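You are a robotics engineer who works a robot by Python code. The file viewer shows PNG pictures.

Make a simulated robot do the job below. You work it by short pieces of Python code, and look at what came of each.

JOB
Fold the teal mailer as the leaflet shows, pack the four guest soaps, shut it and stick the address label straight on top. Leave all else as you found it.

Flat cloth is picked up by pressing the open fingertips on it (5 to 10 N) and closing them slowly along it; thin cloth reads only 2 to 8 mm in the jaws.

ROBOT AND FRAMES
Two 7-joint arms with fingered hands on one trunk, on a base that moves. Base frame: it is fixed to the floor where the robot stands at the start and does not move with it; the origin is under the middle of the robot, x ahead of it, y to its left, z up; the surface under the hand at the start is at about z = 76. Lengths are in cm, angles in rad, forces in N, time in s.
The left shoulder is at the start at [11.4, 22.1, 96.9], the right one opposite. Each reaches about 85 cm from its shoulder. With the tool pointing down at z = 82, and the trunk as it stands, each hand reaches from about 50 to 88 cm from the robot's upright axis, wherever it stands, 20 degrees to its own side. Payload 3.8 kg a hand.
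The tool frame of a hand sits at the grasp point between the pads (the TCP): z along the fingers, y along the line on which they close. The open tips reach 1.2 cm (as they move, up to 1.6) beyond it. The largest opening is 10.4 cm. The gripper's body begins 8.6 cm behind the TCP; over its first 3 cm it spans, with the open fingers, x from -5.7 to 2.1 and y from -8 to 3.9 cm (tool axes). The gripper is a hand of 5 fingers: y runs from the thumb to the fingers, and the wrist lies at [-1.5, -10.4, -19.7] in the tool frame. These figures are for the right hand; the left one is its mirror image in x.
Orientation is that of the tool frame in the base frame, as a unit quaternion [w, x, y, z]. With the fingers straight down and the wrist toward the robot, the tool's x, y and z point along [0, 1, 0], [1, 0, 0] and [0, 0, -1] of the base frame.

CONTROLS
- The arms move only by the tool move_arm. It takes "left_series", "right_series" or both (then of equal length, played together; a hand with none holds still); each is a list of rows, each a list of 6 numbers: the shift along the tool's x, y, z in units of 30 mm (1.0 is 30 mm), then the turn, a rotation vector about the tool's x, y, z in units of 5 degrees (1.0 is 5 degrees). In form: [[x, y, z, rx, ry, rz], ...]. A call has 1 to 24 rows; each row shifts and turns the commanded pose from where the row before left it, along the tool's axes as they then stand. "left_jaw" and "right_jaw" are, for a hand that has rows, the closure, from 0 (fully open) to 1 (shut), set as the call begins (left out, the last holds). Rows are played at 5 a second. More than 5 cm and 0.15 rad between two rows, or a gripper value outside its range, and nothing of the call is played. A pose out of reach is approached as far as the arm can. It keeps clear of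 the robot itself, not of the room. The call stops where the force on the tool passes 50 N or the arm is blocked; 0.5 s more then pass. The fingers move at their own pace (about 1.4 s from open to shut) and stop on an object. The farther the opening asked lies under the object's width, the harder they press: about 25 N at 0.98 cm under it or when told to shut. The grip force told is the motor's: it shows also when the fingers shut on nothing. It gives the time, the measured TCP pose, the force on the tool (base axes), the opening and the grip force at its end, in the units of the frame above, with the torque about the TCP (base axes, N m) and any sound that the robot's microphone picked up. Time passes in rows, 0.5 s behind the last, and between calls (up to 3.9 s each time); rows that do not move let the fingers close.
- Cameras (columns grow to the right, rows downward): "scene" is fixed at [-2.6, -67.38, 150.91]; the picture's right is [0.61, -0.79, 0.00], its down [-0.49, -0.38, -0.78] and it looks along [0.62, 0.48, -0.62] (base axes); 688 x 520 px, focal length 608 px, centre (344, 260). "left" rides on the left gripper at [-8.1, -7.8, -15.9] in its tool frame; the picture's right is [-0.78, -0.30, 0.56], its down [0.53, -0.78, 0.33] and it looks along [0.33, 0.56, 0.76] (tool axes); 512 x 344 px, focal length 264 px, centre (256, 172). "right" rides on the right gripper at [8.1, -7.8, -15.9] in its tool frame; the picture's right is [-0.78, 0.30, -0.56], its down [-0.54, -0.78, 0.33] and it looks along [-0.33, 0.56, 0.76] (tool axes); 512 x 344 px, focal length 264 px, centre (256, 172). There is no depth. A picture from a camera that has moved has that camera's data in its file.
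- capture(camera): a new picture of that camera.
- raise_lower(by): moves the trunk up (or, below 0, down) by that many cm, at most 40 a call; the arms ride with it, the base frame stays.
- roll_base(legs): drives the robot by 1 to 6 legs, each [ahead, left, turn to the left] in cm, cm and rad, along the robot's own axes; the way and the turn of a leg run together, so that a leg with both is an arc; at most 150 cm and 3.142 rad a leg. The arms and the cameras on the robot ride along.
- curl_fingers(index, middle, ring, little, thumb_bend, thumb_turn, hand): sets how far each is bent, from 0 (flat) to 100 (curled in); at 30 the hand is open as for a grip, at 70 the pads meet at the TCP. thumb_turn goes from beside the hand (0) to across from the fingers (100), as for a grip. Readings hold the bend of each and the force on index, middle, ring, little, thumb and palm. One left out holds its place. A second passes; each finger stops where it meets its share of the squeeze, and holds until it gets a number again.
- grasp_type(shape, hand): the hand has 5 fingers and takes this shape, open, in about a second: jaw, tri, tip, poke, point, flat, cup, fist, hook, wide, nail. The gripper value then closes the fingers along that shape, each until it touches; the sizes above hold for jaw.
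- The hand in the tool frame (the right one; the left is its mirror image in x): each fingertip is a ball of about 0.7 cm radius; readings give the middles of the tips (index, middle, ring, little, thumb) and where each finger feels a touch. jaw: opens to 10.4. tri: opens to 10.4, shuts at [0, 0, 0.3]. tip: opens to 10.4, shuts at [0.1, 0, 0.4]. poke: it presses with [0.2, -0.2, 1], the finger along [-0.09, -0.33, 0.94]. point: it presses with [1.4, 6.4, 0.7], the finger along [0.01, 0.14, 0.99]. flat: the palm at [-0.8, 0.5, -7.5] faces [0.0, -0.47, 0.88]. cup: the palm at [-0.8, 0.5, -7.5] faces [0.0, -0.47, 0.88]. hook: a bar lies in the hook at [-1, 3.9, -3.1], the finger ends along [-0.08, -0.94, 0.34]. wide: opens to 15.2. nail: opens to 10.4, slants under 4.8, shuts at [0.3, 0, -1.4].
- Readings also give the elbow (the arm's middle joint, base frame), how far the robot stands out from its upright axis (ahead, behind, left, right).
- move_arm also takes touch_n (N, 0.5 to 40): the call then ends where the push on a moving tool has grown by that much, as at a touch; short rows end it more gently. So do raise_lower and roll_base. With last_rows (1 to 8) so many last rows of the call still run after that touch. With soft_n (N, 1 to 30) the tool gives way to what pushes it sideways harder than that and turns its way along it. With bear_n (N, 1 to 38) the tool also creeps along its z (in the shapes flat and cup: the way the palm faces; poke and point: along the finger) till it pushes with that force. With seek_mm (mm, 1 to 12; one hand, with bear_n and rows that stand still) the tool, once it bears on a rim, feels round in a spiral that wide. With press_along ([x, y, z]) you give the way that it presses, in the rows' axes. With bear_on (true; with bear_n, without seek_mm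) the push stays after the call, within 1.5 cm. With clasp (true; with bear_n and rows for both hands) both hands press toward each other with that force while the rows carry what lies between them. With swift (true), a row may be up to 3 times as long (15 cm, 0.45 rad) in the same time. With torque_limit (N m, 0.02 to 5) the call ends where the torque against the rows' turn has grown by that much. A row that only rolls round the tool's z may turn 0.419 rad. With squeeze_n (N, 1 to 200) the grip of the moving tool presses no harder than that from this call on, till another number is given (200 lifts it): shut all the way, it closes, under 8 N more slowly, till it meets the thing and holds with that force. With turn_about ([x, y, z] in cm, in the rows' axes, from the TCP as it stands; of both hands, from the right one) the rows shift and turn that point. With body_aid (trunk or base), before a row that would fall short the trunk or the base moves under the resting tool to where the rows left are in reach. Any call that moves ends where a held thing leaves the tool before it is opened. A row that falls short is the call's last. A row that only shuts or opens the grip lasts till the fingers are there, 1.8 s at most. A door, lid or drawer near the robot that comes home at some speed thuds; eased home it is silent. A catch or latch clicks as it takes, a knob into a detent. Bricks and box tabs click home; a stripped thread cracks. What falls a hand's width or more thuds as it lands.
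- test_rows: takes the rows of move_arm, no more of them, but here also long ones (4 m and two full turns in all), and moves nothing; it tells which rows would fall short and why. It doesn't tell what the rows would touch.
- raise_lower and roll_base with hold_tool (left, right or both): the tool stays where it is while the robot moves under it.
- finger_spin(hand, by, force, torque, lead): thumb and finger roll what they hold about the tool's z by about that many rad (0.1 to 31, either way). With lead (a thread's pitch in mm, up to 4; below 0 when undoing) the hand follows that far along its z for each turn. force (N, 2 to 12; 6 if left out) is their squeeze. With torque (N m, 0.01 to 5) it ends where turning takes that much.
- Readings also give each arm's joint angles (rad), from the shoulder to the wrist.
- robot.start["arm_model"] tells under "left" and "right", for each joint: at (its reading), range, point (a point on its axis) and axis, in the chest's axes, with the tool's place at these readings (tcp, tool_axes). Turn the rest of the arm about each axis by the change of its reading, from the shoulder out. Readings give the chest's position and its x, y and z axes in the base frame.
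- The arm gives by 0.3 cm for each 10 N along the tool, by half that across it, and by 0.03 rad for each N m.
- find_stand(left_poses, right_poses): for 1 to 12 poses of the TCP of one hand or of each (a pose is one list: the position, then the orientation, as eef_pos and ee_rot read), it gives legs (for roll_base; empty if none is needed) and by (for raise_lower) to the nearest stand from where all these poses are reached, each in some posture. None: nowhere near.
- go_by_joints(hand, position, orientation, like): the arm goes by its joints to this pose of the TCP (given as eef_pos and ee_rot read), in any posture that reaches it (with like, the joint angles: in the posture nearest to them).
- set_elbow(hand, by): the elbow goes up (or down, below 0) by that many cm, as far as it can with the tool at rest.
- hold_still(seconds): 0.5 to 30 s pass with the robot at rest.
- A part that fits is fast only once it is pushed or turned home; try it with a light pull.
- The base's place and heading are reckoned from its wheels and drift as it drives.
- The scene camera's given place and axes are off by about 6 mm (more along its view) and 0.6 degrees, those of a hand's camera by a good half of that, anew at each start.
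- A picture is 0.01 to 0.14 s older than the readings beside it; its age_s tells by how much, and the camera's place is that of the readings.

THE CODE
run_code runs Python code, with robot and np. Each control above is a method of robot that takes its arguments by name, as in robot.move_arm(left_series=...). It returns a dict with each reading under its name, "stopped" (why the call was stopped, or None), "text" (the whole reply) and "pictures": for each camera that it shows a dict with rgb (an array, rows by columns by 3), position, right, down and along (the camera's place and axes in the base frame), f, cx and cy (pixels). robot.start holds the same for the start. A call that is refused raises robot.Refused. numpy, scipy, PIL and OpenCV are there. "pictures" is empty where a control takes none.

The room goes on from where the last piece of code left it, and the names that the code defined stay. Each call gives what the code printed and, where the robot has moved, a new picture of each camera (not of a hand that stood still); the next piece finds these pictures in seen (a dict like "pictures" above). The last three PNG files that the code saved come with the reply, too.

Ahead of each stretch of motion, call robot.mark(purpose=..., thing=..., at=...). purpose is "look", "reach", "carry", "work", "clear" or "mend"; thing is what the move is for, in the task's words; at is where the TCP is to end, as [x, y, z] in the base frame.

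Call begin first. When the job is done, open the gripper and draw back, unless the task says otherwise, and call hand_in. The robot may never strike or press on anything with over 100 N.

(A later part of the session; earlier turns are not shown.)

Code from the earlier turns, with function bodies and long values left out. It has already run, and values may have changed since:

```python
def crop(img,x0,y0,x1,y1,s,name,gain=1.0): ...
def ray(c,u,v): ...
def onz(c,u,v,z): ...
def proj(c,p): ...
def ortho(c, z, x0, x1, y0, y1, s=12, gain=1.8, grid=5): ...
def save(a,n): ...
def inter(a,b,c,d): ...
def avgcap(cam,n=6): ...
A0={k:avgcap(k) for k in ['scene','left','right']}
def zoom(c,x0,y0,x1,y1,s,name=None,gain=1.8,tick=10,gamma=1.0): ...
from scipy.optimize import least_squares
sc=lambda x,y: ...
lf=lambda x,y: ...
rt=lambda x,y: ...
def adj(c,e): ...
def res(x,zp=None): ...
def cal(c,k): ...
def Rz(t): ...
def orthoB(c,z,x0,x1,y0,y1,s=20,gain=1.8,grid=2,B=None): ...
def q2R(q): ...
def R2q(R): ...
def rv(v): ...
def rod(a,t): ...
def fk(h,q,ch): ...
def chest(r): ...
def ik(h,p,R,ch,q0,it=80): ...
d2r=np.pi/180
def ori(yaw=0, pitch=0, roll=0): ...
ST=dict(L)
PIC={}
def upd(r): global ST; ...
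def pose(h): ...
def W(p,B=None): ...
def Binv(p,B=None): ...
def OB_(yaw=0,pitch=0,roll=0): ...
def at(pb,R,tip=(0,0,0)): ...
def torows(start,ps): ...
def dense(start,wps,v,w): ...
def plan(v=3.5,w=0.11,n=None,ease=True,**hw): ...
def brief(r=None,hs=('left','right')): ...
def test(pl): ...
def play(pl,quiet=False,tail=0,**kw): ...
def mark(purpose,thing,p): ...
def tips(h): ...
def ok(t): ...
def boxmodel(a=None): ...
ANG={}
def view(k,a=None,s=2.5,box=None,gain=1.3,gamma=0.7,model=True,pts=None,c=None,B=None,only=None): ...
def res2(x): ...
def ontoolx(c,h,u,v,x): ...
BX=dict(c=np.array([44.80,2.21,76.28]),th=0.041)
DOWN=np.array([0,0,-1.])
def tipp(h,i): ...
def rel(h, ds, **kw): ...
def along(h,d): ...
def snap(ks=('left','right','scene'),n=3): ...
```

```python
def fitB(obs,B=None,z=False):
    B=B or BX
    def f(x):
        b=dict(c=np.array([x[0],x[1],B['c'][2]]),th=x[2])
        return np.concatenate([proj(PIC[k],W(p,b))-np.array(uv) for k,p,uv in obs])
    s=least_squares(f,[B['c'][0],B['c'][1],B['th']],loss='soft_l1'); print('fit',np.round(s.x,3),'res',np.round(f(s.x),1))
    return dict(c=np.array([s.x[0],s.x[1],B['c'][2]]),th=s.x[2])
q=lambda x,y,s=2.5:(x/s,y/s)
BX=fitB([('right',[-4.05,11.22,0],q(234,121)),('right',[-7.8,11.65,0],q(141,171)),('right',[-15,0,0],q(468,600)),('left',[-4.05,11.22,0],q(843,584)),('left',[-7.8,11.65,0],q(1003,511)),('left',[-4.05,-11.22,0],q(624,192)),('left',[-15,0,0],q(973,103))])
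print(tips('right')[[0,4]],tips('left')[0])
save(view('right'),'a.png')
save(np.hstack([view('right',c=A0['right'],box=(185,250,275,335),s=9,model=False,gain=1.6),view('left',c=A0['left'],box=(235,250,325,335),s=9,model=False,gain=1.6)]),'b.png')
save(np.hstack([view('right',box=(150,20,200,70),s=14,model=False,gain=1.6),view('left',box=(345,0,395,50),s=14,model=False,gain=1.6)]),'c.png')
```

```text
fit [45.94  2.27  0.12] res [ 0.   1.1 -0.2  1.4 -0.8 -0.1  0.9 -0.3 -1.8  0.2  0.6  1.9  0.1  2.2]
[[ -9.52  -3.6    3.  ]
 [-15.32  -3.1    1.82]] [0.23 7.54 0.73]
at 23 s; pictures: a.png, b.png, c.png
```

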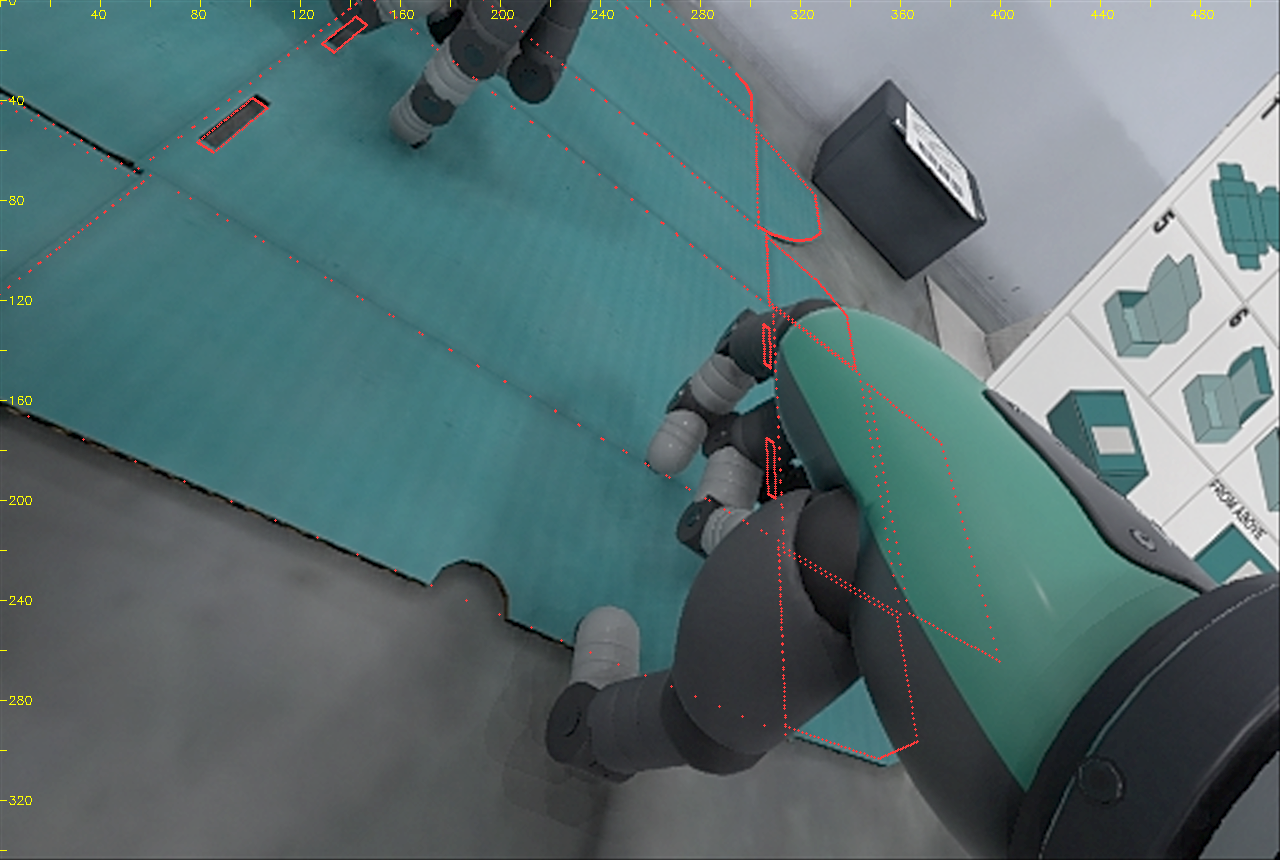

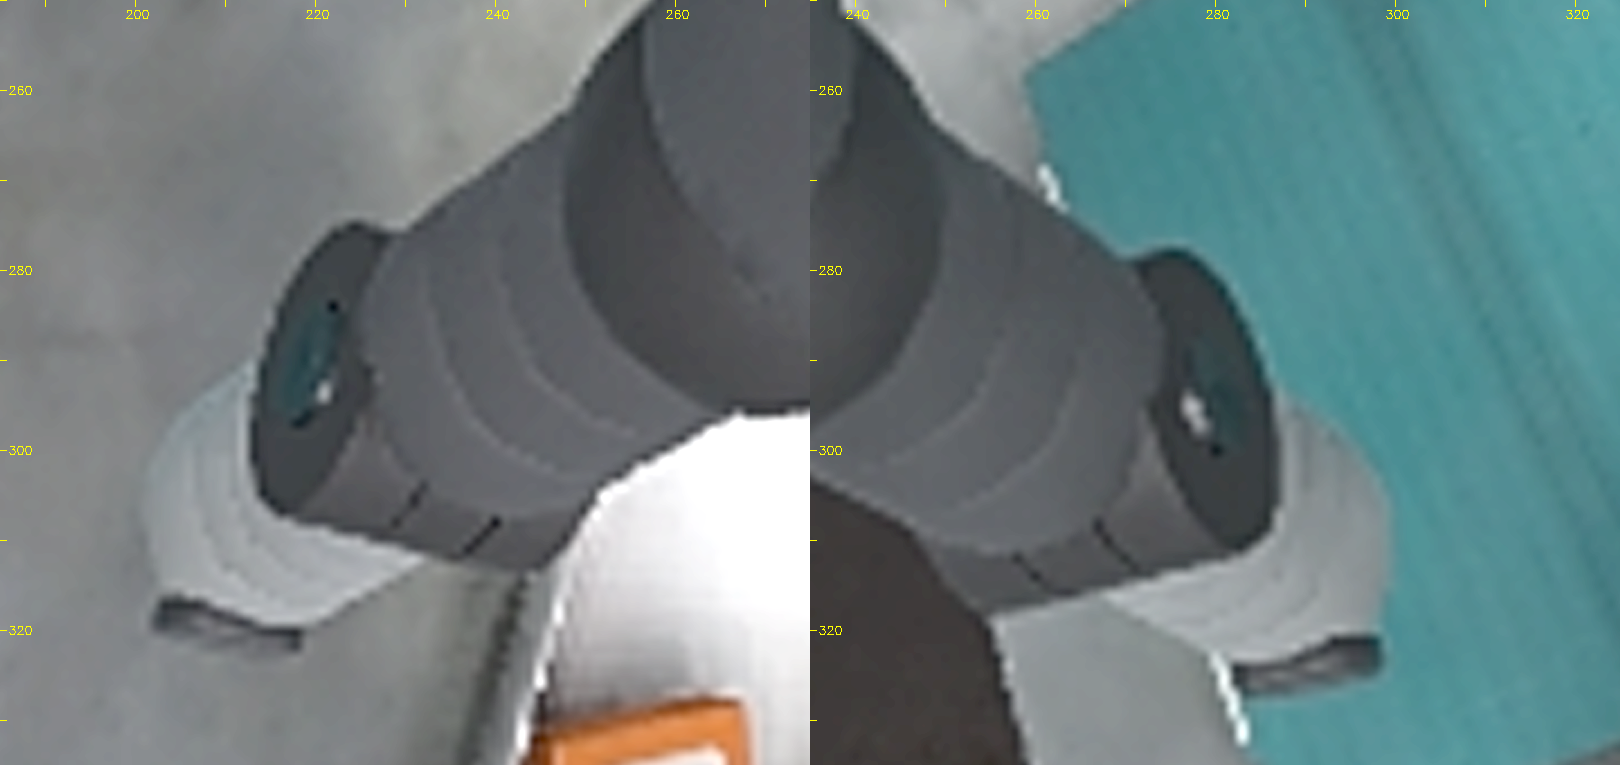

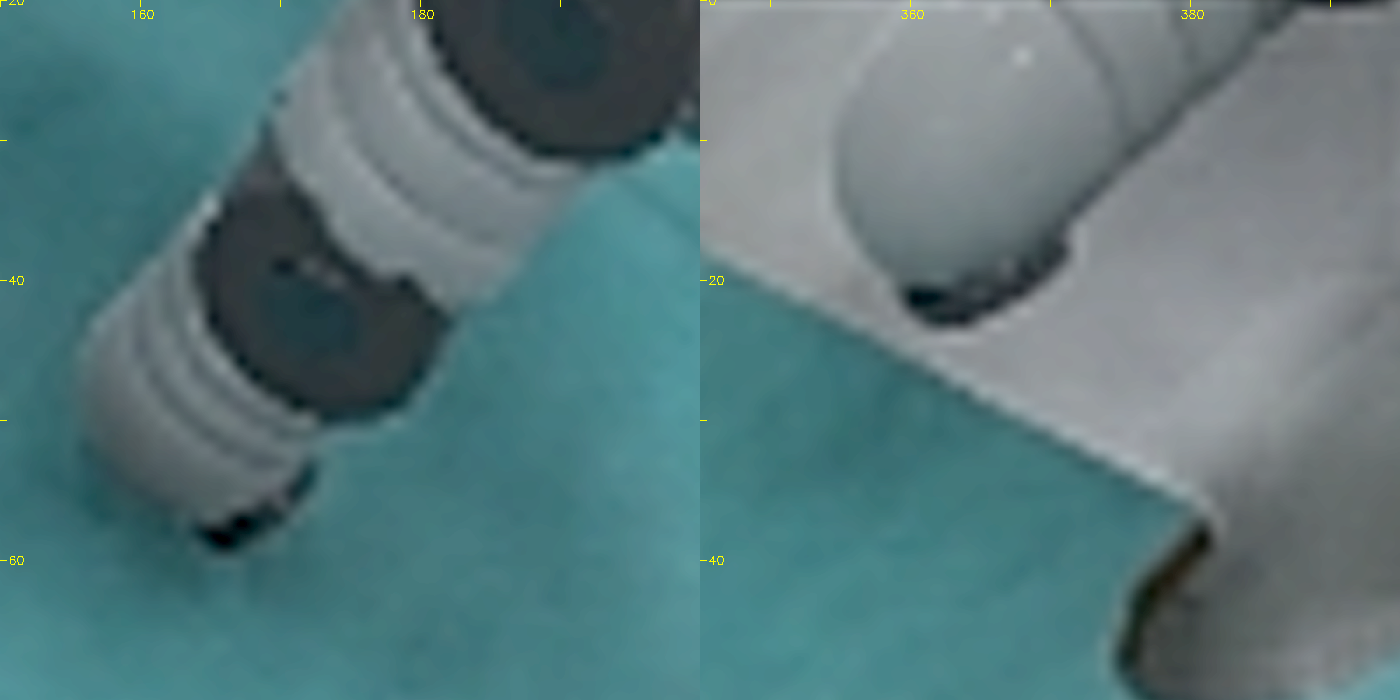

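```python
mark('mend','get under the front wall of the mailer',W([-12,-3,1.5]))
r=rel('left',[[0,0,0]]*3,bear_n=16,bear_on=True,press_along=along('left',DOWN))
p,R=pose('right')
pl=plan(v=0.8,right=[(p+Rz(BX['th'])@np.array([-0.3,0.3,0.9]),OB_(0,10))],n=4)
r=play(pl,right_jaw=0.36)
snap(('right','left'))
print(ST['right_fingertips'],ST['right_bend'],tips('right')[[0,4]])
save(np.hstack([view('right',box=(190,130,320,335),s=5,model=False,gain=1.6,pts=tips('right')),view('left',box=(250,0,455,205),s=5,model=False,gain=1.6,pts=tips('right'))]),'a.png')
```

```text
t 24.2 stopped: None
  left B [0.43 7.74 1.  ] F [0.7, -1.1, 17.1] T [-0.1, 0.08, 0.03] gap 0.0 ff [17.4, 0.0, 0.0, 0.1, 0.0, 0.0] q [0.66, 0.63, -0.96, 1.31, 1.72, -0.99, -1.36]
   ['left_mean force: [0.67, -0.88, 13.38]', 'left_still pressing with: 16', 'left_touch: [[-0.52, 0.35, 1.13], -, -, -, -]', 'right_mean force: [0.03, -0.25, 0.01]', "left joints allow a turn about the tool's z of: [1.92, -4.538]"]
t 26.2 stopped: None
  right B [-12.26  -3.05   1.91] F [0.1, 0.1, -0.4] T [0.0, -0.01, 0.02] gap 6.68 ff [0.0, 0.0, 0.0, 0.1, 0.0, 0.0] q [0.64, 0.65, -1.59, 2.04, -0.25, -1.31, 1.54]
   ['left_still pressing with: 16', 'left_touch: [[-0.5, 0.3, 1.09], -, -, -, -]', "right joints allow a turn about the tool's z of: [1.571, -1.571]"]
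[[-0.01, 4.09, 0.02], [-0.88, -0.43, -4.73], [-2.59, -0.71, -5.58], [-3.67, -0.86, -6.22], [-0.06, -4.07, -0.07]] [46.0, 93.0, 95.0, 96.0, 40.0, 100.0] [[ -8.23  -3.05   2.59]
 [-16.28  -3.13   1.28]]
at 26 s; pictures: scene, right, a.png
```

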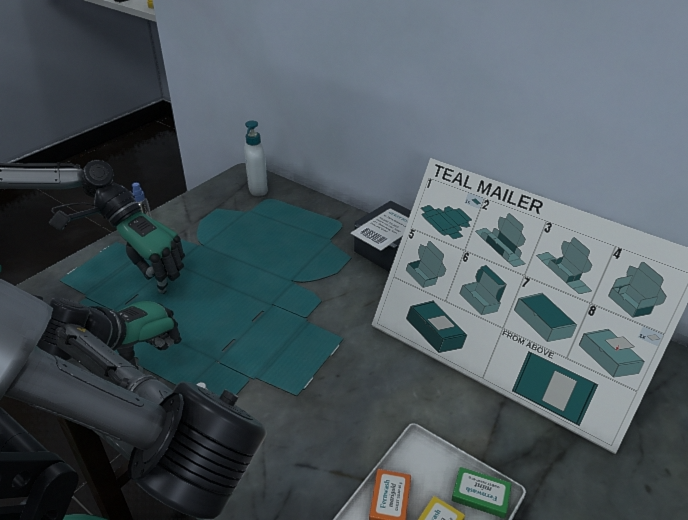

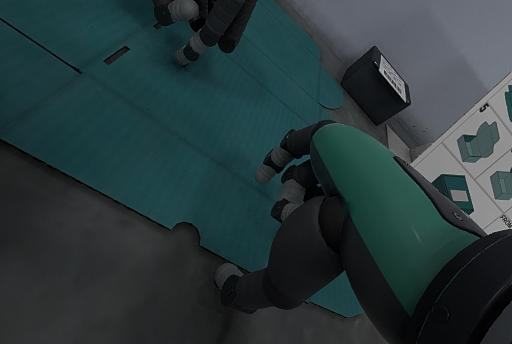

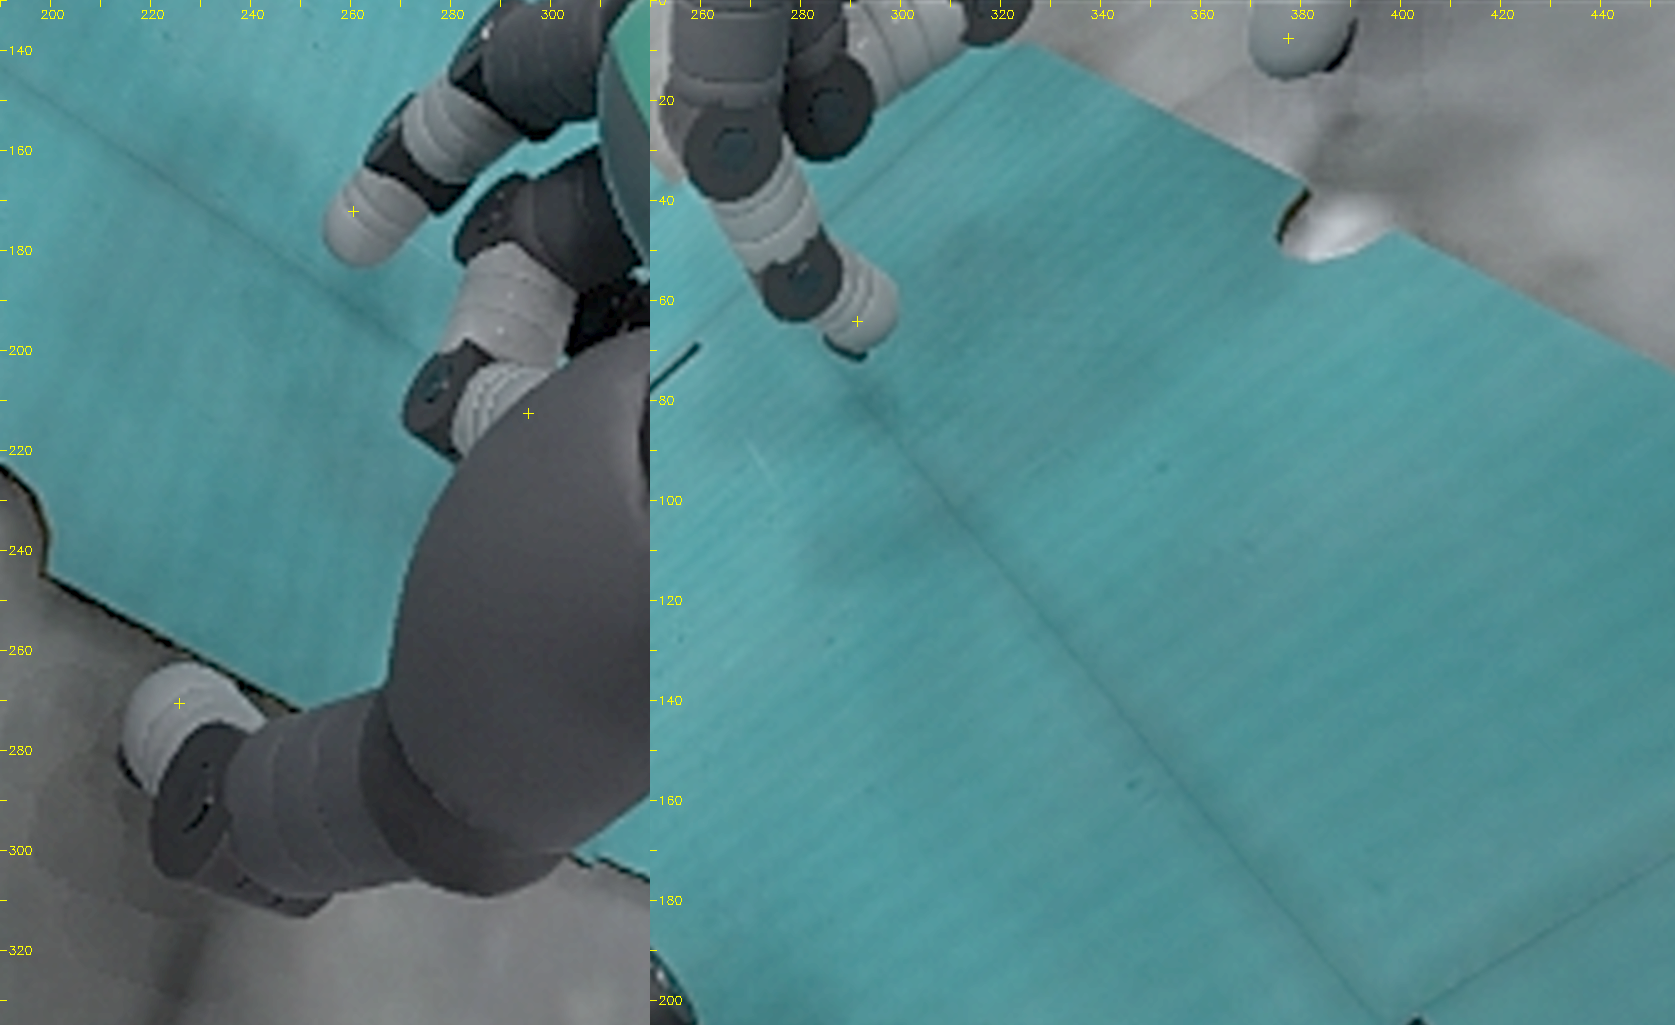

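```python
r=rel('right',[[0,0,-0.3],[0,0,-0.25],[0,0,-0.1],[0,0,0],[0,0,0],[0,0,0]],bear_n=5,press_along=along('right',DOWN))
print(tips('right')[[0,4]],ST['right_fingertips'][4])
r=rel('right',[[0.3,0,0]]*3+[[0.15,0,0]]*5+[[0,0,0]]*2,bear_n=5,press_along=along('right',DOWN))
print(tips('right')[[0,4]],ST['right_fingertips'][4])
snap(('right','left'))
save(np.hstack([view('right',box=(150,130,320,335),s=5,gain=1.6,pts=tips('right')),view('left',box=(280,0,455,205),s=5,gain=1.6,pts=tips('right'))]),'a.png')
```

```text
t 27.9 stopped: None
  right B [-12.28  -3.02   1.23] F [0.2, 2.2, 4.3] T [-0.02, 0.17, -0.06] gap 6.67 ff [0.0, 0.0, 0.0, 0.0, 4.5, 0.1] q [0.64, 0.64, -1.59, 2.02, -0.25, -1.3, 1.55]
   ['left_mean force: [0.89, -5.57, 14.95]', 'left_still pressing with: 16', 'left_touch: [[-0.58, -0.56, 0.77], -, -, -, -]', 'right_mean force: [-0.36, 1.33, 5.72]', 'right_touch: [-, -, -, -, [-0.56, -4.32, 0.89]]', "right joints allow a turn about the tool's z of: [1.745, -1.571]"]
[[ -8.25  -3.03   1.9 ]
 [-16.39  -3.15   0.66]] [-0.13, -4.15, -0.13]
t 30.2 stopped: None
  right B [-10.98  -3.11   1.27] F [-6.1, -0.3, 6.8] T [-0.05, 0.35, -0.09] gap 6.62 ff [0.0, 0.0, 0.0, 0.1, 11.1, 0.0] q [0.65, 0.62, -1.57, 1.99, -0.21, -1.28, 1.52]
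   ['left_mean force: [-1.77, -1.83, 15.11]', 'left_still pressing with: 16', 'left_touch: [[-0.8, -0.73, 0.74], -, -, -, -]', 'right_mean force: [-6.77, -1.34, 6.64]', 'right_touch: [-, -, -, -, [-0.42, -4.07, 0.62]]', "right joints allow a turn about the tool's z of: [1.745, -1.571]"]
[[ -6.94  -3.11   1.92]
 [-15.    -3.44   0.72]] [-0.31, -4.06, -0.12]
at 30 s; pictures: scene, right, a.png
```

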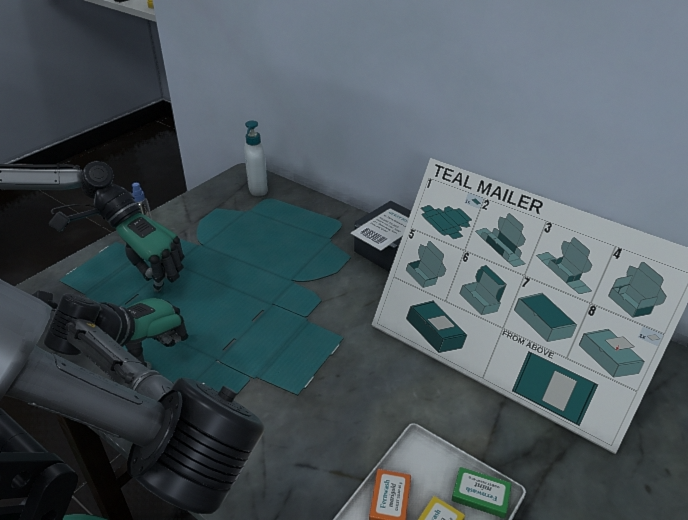

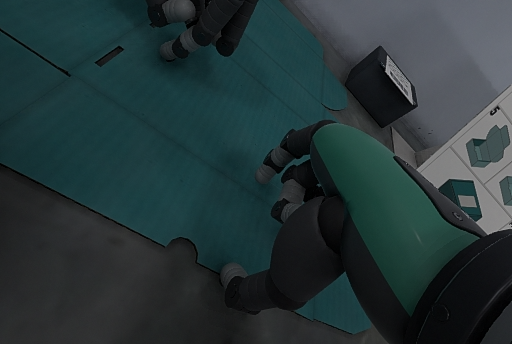

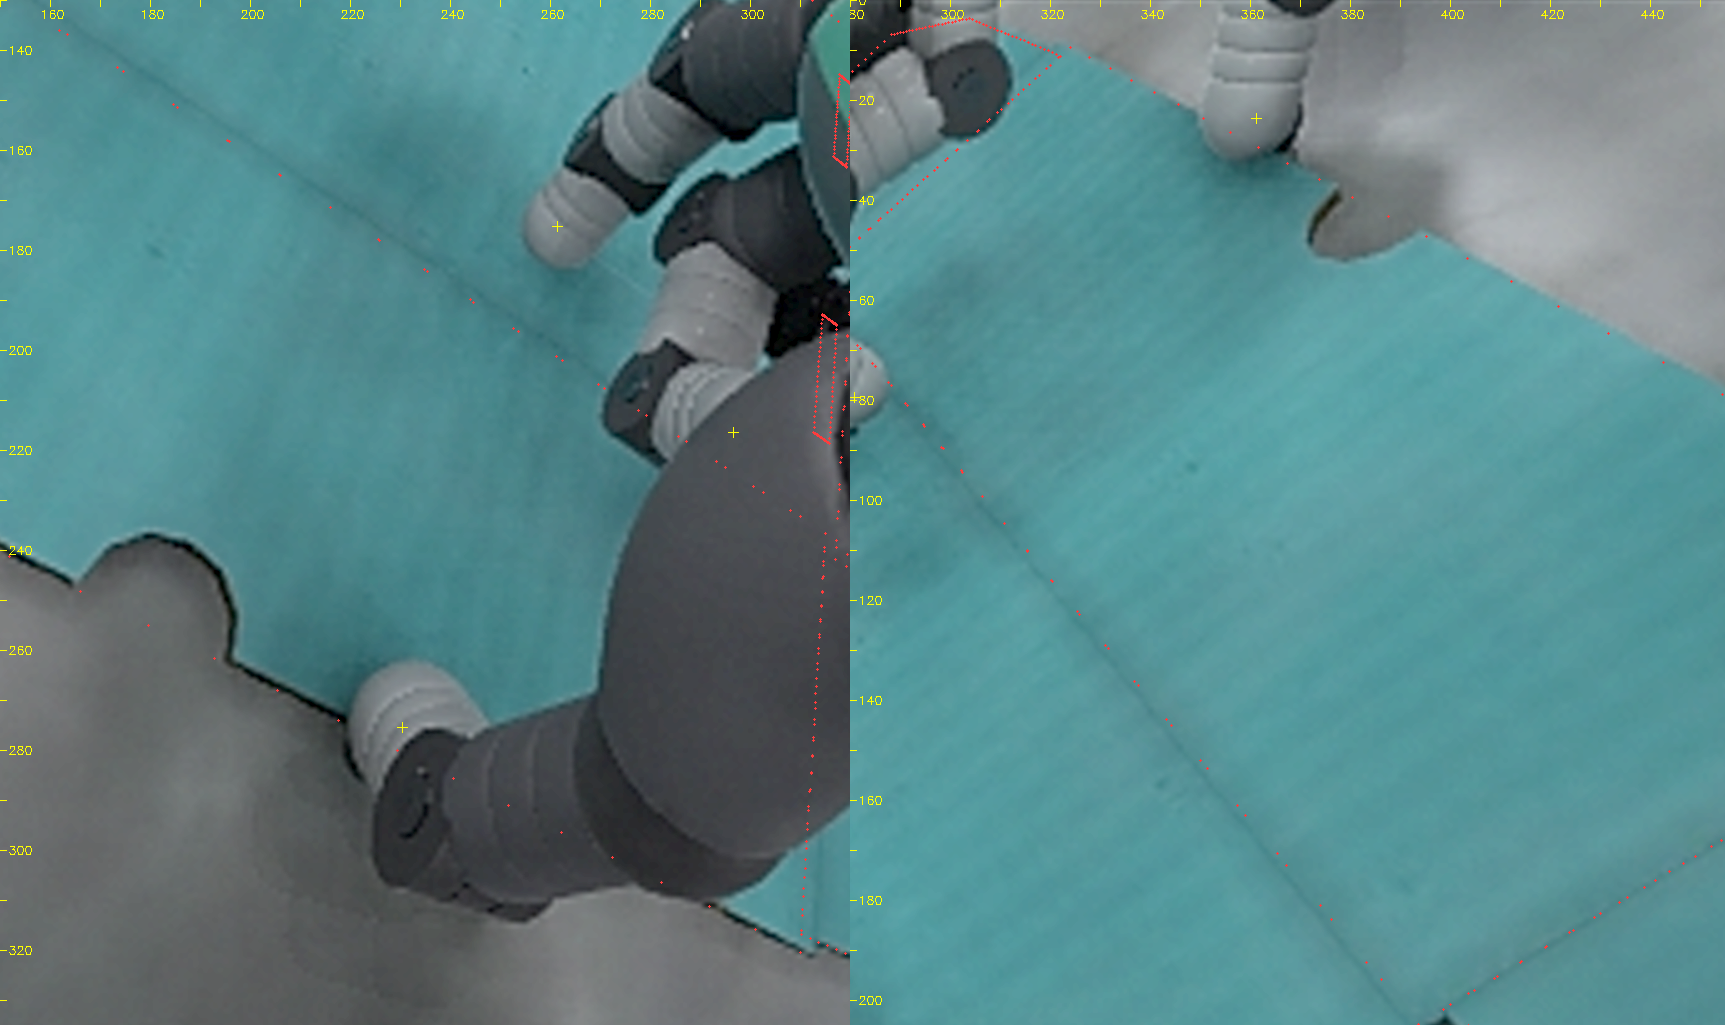

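```python
mark('work','lift the front wall of the mailer',W([-10.8,-3.1,2.1]))
r=rel('right',[[0.04,0,0.15]]*6+[[0,0,0]]*2)
print(tips('right')[[0,4]],ST['right_fingertips'][4])
snap(('right','left'))
save(np.hstack([view('right',box=(150,130,320,335),s=5,gain=1.6,pts=tips('right')),view('left',box=(280,0,455,205),s=5,gain=1.6,pts=tips('right'))]),'a.png')
```

```text
t 32.5 stopped: None
  right B [-10.65  -3.18   1.89] F [-3.9, -0.6, -0.6] T [0.0, 0.03, -0.01] gap 6.68 ff [0.1, 0.0, 0.0, 0.0, 4.6, 0.0] q [0.66, 0.63, -1.56, 2.0, -0.21, -1.29, 1.51]
   ['left_mean force: [1.16, -1.72, 17.04]', 'left_still pressing with: 16', 'left_touch: [[-0.64, -0.85, 0.68], -, -, -, -]', 'right_mean force: [-4.38, -1.12, -0.9]', 'right_touch: [-, -, -, -, [-0.72, -3.95, 0.76]]', "right joints allow a turn about the tool's z of: [1.745, -1.571]"]
[[ -6.61  -3.16   2.56]
 [-14.52  -3.52   1.39]] [-0.32, -3.91, -0.16]
at 32 s; pictures: scene, right, a.png
```

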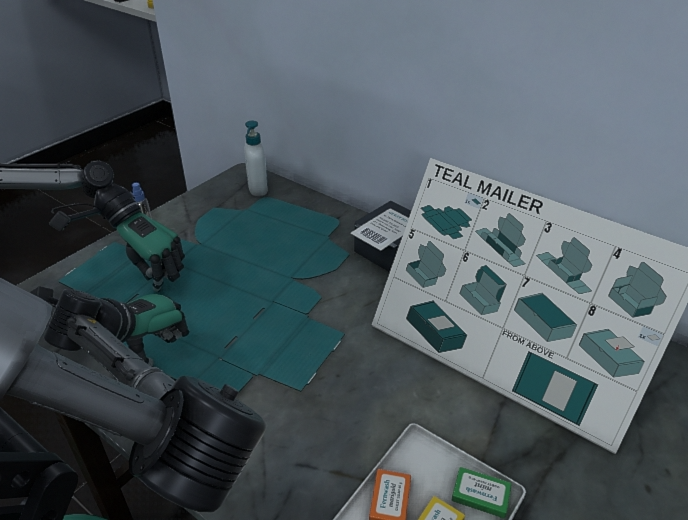

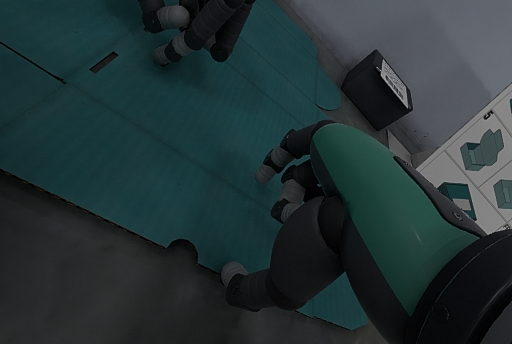

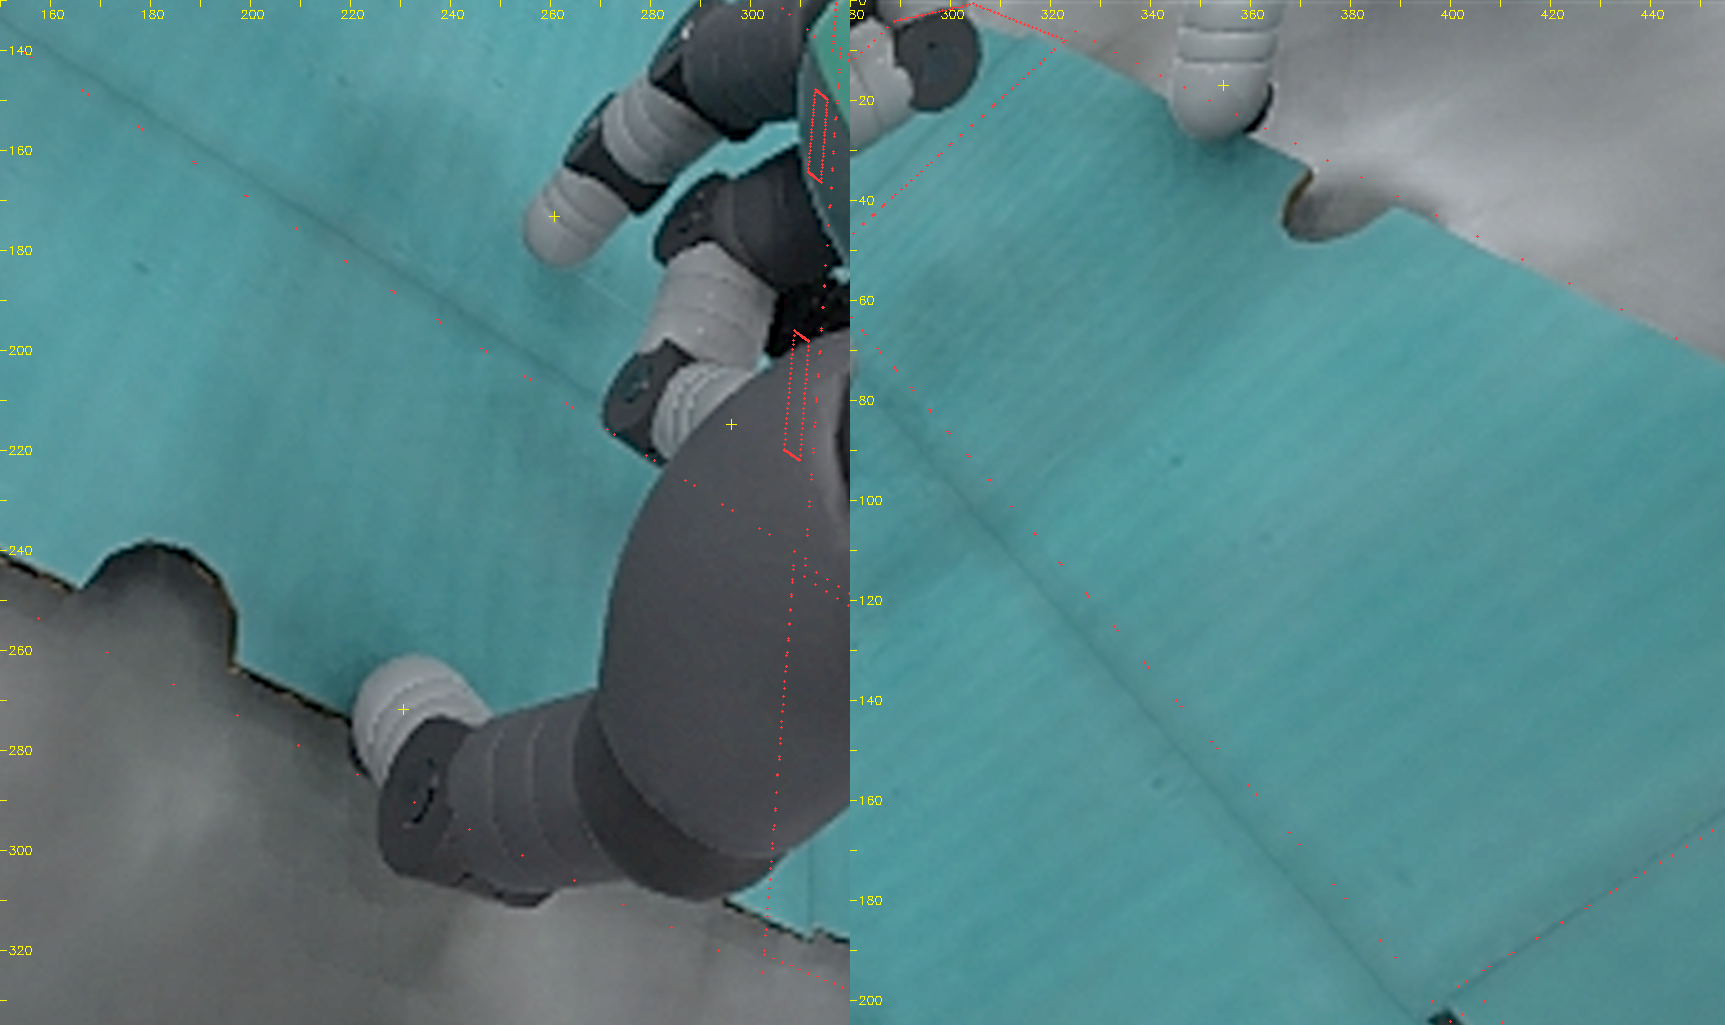

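```python
def arc_steps(r,a0,a1,n,u=(-1,0,0)):
    a=np.linspace(a0,a1,n+1)*d2r; P=r*(np.cos(a)[:,None]*np.array(u,float)+np.sin(a)[:,None]*np.array([0,0,1.])); return np.diff(P,axis=0).tolist()
def rad(a,u=(-1,0,0)): return -(np.cos(a*d2r)*np.array(u,float)+np.sin(a*d2r)*np.array([0,0,1.]))
mark('work','fold up the front wall of the mailer',W([-7,-3.1,7.5]))
r=rel('right',arc_steps(7.15,5,35,7),bear_n=3,press_along=along('right',rad(20)))
print(tips('right')[[0,4]],ST['right_fingertips'][4])
if ST['right_finger forces'][4]>0.6:
    r=rel('right',arc_steps(7.15,35,65,6),bear_n=3,press_along=along('right',rad(50)))
    print(tips('right')[[0,4]],ST['right_fingertips'][4])
snap(('right','left'))
save(view('right',{'F':60},pts=tips('right')),'a.png');save(view('left',{'F':60},pts=tips('right')),'b.png')
```

```text
t 34.4 stopped: None
  right B [-8.71 -3.16  5.23] F [0.8, 0.4, -0.1] T [0.0, -0.02, 0.01] gap 6.64 ff [0.0, 0.1, 0.0, 0.0, 0.0, 0.1] q [0.7, 0.63, -1.5, 2.05, -0.12, -1.32, 1.44]
   ['left_still pressing with: 16', 'left_touch: [[-0.69, -0.78, 0.65], -, -, -, -]', "right joints allow a turn about the tool's z of: [1.571, -1.396]"]
[[ -4.68  -3.16   5.92]
 [-12.75  -3.22   4.69]] [-0.04, -4.07, -0.17]
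at 34 s; pictures: scene, right, a.png, b.png
```

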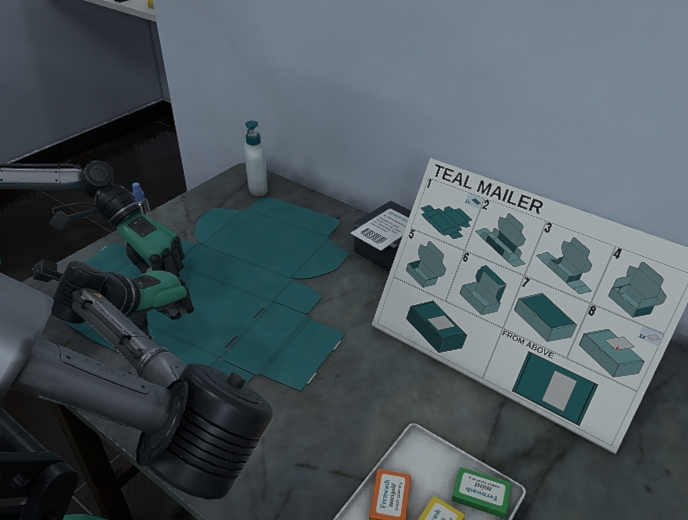

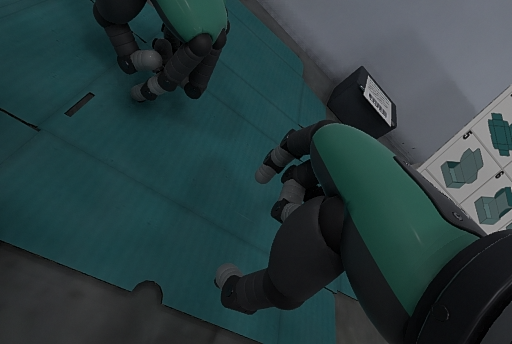

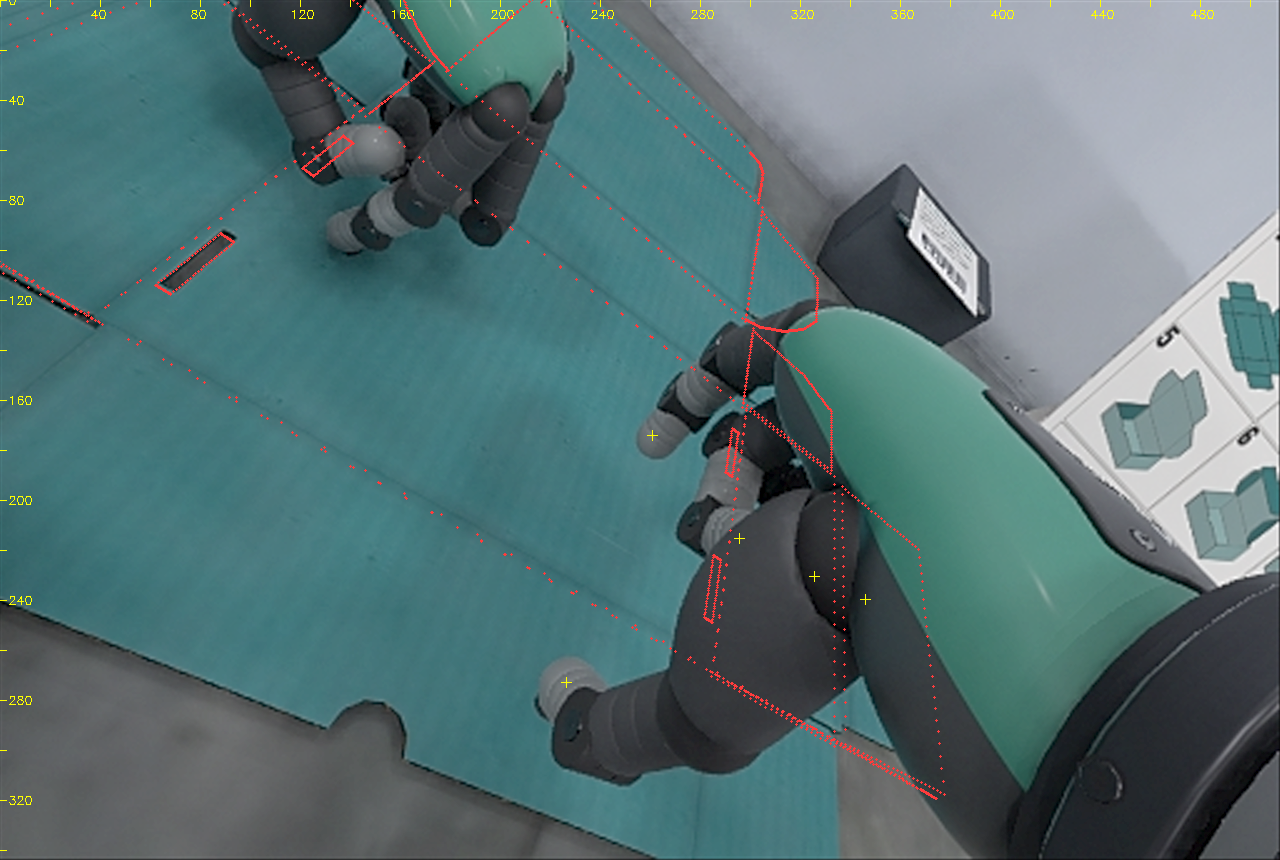

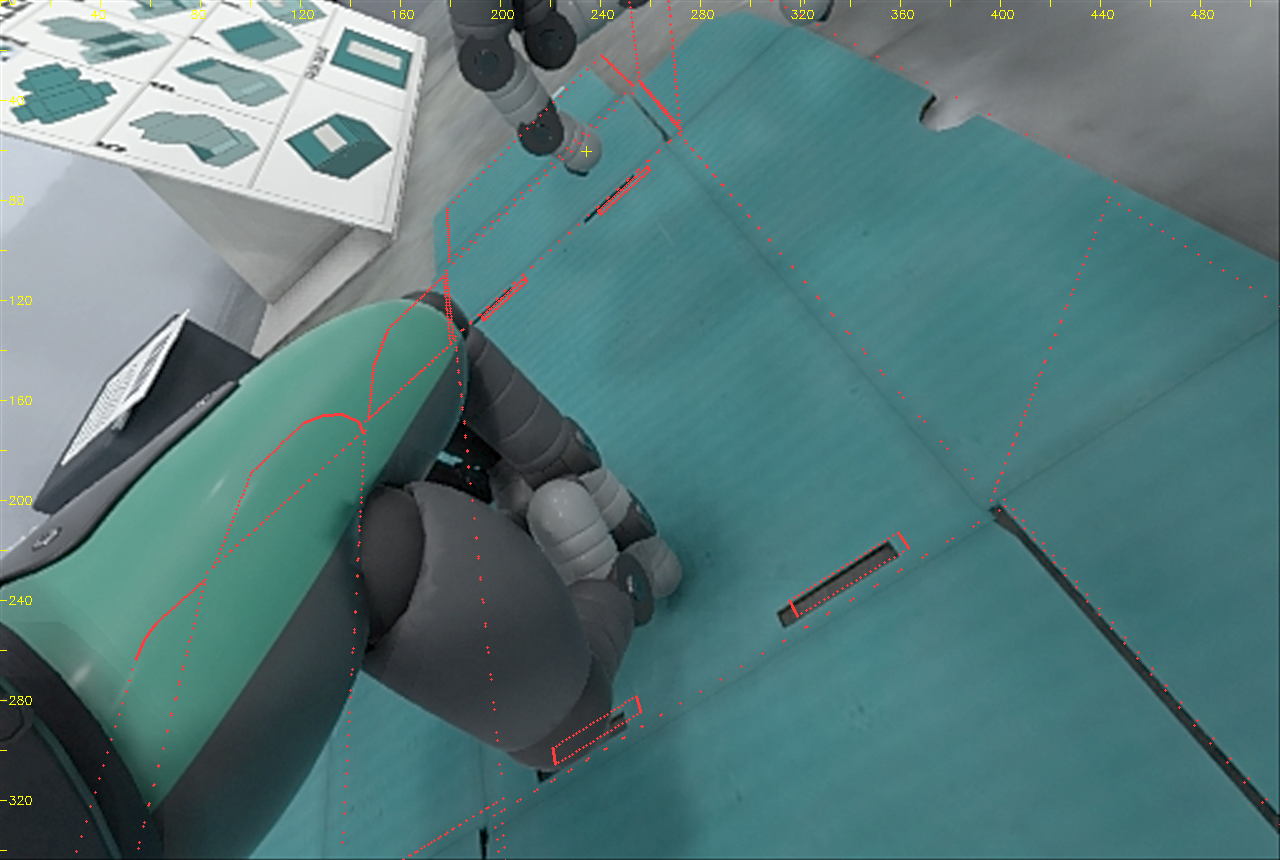

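```python
# automatic edge fit of the box model
def edge_pts(a,sel):
    M=boxmodel(a); out=[]
    for n,i,j,t0,t1,kind in sel:
        A,B_=M[n][i],M[n][j]
        for t in np.linspace(t0,t1,12): out.append((A+(B_-A)*t,B_-A,kind))
    return out
def fit(obs,free=(),a0=None,B=None,movebox=True):
    # obs: (camera dict or name, panel, vertex index or (i,j) edge or fixed point, pixel)
    B=B or BX; a0=dict(ANG if a0 is None else a0)
    def un(x):
        b=dict(c=np.array([x[0],x[1],B['c'][2]]),th=x[2]) if movebox else B
        a=dict(a0); a.update(dict(zip(free,x[3:]))); return b,a
    def f(x):
        b,a=un(x); M=boxmodel(a); r=[]
        for k,n,i,uv in obs:
            c=PIC[k] if isinstance(k,str) else k; uv=np.array(uv,float)
            if isinstance(i,tuple):
                A,B_=W(M[n][i[0]],b)-c['position'],W(M[n][i[1]],b)-c['position']; nn=np.cross(A,B_); nn/=np.linalg.norm(nn)
                r.append(ray(c,*uv)@nn*c['f'])
            elif i=='c': r+=list(proj(c,W(M[n].mean(0),b))-uv)
            else: r+=list(proj(c,W(M[n][i],b))-uv)
        r+=[(x[0]-B['c'][0])*.2,(x[1]-B['c'][1])*.2,(x[2]-B['th'])*2]
        return np.array(r)
    s=least_squares(f,[B['c'][0],B['c'][1],B['th']]+[a0.get(k,0) for k in free],loss='soft_l1')
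    b,a=un(s.x); print('box',np.round(b['c'],2),round(b['th'],3),{k:round(a[k],1) for k in free},'res',np.round(f(s.x)[:-3],1)); return b,a
b,a=fit([('right','slotL-1','c',q(196,263)),('right','base',(0,3),q(100,324)),('right','base',(0,3),q(500,548)),('right','F',(1,2),q(5,604)),('right','F',(1,2),q(327,728)),('right','F',(1,2),q(640,850)),
 ('left','slotL-1','c',q(838,584)),('left','slotR-1','c',q(610,199)),('left','base',(0,3),q(996,507)),('left','base',(0,3),q(670,140)),('left','F',(1,2),q(1275,260)),('left','F',(1,2),q(980,115)),('left','F',(1,2),q(830,45))],free=('F',))
BX=b
save(view('right',a,pts=tips('right')),'a.png')
print(ST['left_fingertips'][0],tips('left')[0])
```

```text
box [46.25  2.45 76.28] 0.148 {'F': np.float64(-0.8)} res [ 0.2 -1.  -0.8 -2.4  0.1  0.3  0.1  2.9 -2.7  1.6  0.1 -0.5 -1.  -0.  -0.2  0.7]
[-0.43, -0.91, -0.23] [0.02 8.51 0.92]
at 34 s; pictures: a.png
```

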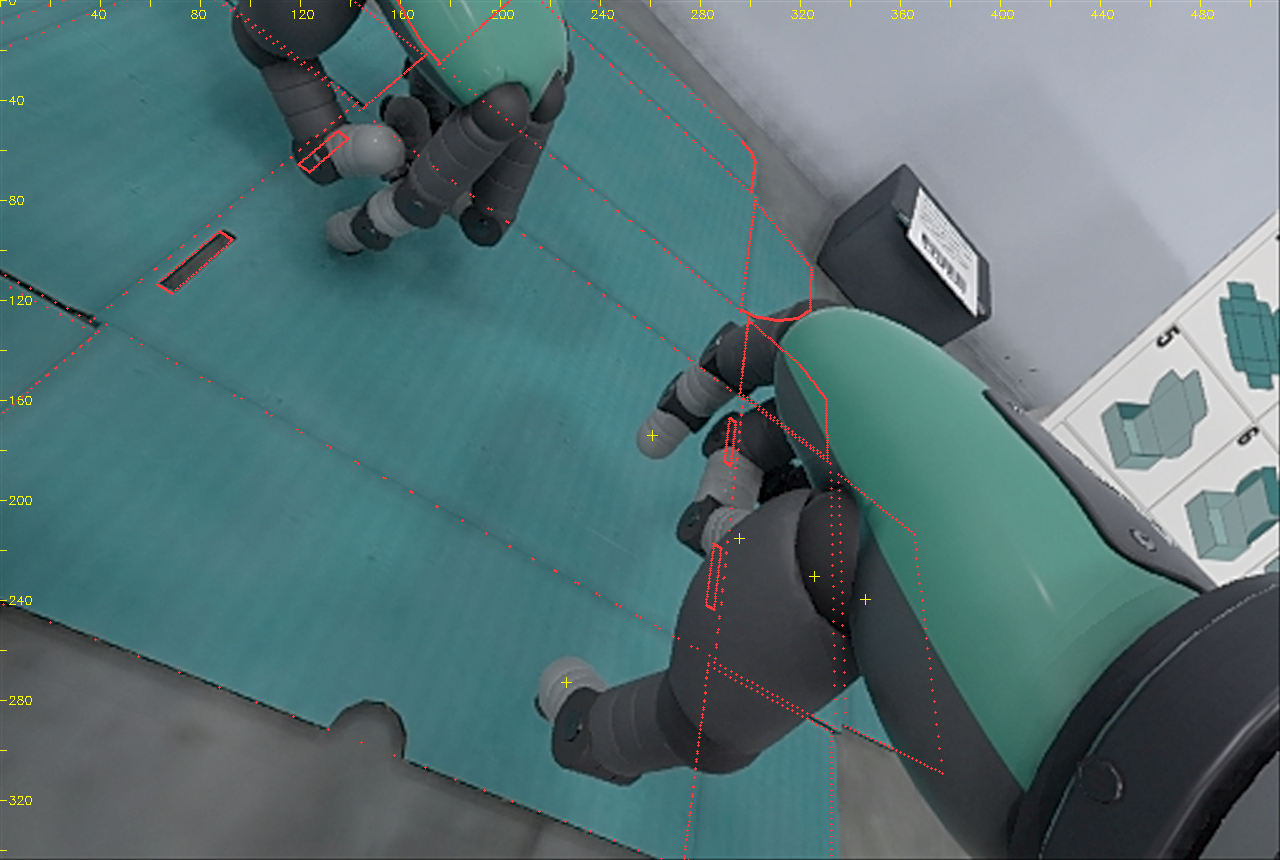

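```python
B0=dict(c=np.array([44.8,2.5,76.28]),th=0.04)
TH=tipp('right',4)
RR=Rz(B0['th'])@ori(0,10)
pl=plan(v=2.0,w=0.08,left=[at([1.2,7,3.6],OB_(-90,2))],right=[(W([-16.7,-6.5,2.0],B0)-RR@TH,RR)])
mark('mend','hold the teal mailer base down',W([2,5,1]))
r=play(pl)
r=upd(robot.grasp_type(shape='jaw',hand='left'))
pl=plan(v=1.5,left=[at([2,5,1.4],OB_(-90,-0.5))])
r=play(pl,quiet=True)
r=rel('left',[[0,0,-0.2],[0,0,-0.1],[0,0,0]],bear_n=12)
print(tips('left'))
p,R=pose('left'); pb=Binv(p)
pl=plan(v=0.6,w=0.03,left=[(W(pb,B0),Rz(B0['th']-BX['th'])@R)])
mark('mend','slide the teal mailer back',pl['left'][-1][0])
r=play(pl,bear_n=12)
BX=dict(B0)
snap()
save(view('right',pts=tips('right')),'a.png');save(view('left',pts=tips('right')),'b.png')
```

```text
t 36.6 stopped: None
  left B [0.96 7.18 2.61] F [0.5, 0.6, -0.2] T [-0.02, 0.02, -0.02] gap 0.0 ff [0.0, 0.0, 0.1, 0.1, 0.0, 0.0] q [0.73, 0.67, -1.03, 1.44, 1.5, -0.96, -1.03]
  right B [-14.71  -4.83   2.59] F [-0.7, 0.2, -0.7] T [0.0, -0.03, 0.02] gap 6.64 ff [0.1, 0.0, 0.1, 0.0, 0.1, 0.0] q [0.58, 0.7, -1.57, 2.12, -0.29, -1.4, 1.59]
   ["left joints allow a turn about the tool's z of: [2.269, -3.142]", "right joints allow a turn about the tool's z of: [1.396, -1.571]"]
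t 39.6 stopped: None
  left B [2.25 4.86 1.  ] F [-0.9, 3.0, 11.3] T [-0.66, -0.19, 0.01] gap 10.19 ff [0.1, 11.4, 0.0, 0.0, 0.1, 0.0] q [0.76, 0.56, -1.06, 1.31, 1.45, -0.95, -1.02]
   ['left_touch: [-, [0.88, 6.1, 1.01], -, -, -]', "left joints allow a turn about the tool's z of: [1.047, -3.665]"]
[[ 1.66 -0.73  0.65]
 [ 3.24 -1.11  0.76]
 [ 4.94 -1.19  1.06]
 [ 6.56 -0.89  3.01]
 [ 2.24 10.81  0.75]]
t 41.1 stopped: None
  left B [1.48 4.72 1.02] F [4.5, 1.8, 10.5] T [-0.62, -0.15, 0.32] gap 10.31 ff [0.1, 9.7, 0.0, 0.0, 0.3, 0.0] q [0.77, 0.55, -1.06, 1.3, 1.49, -1.0, -1.12]
   ['left_touch: [-, [0.9, 6.59, 1.09], -, -, -]', "left joints allow a turn about the tool's z of: [1.222, -3.84]"]
at 41 s; pictures: scene, right, left, a.png, b.png
```

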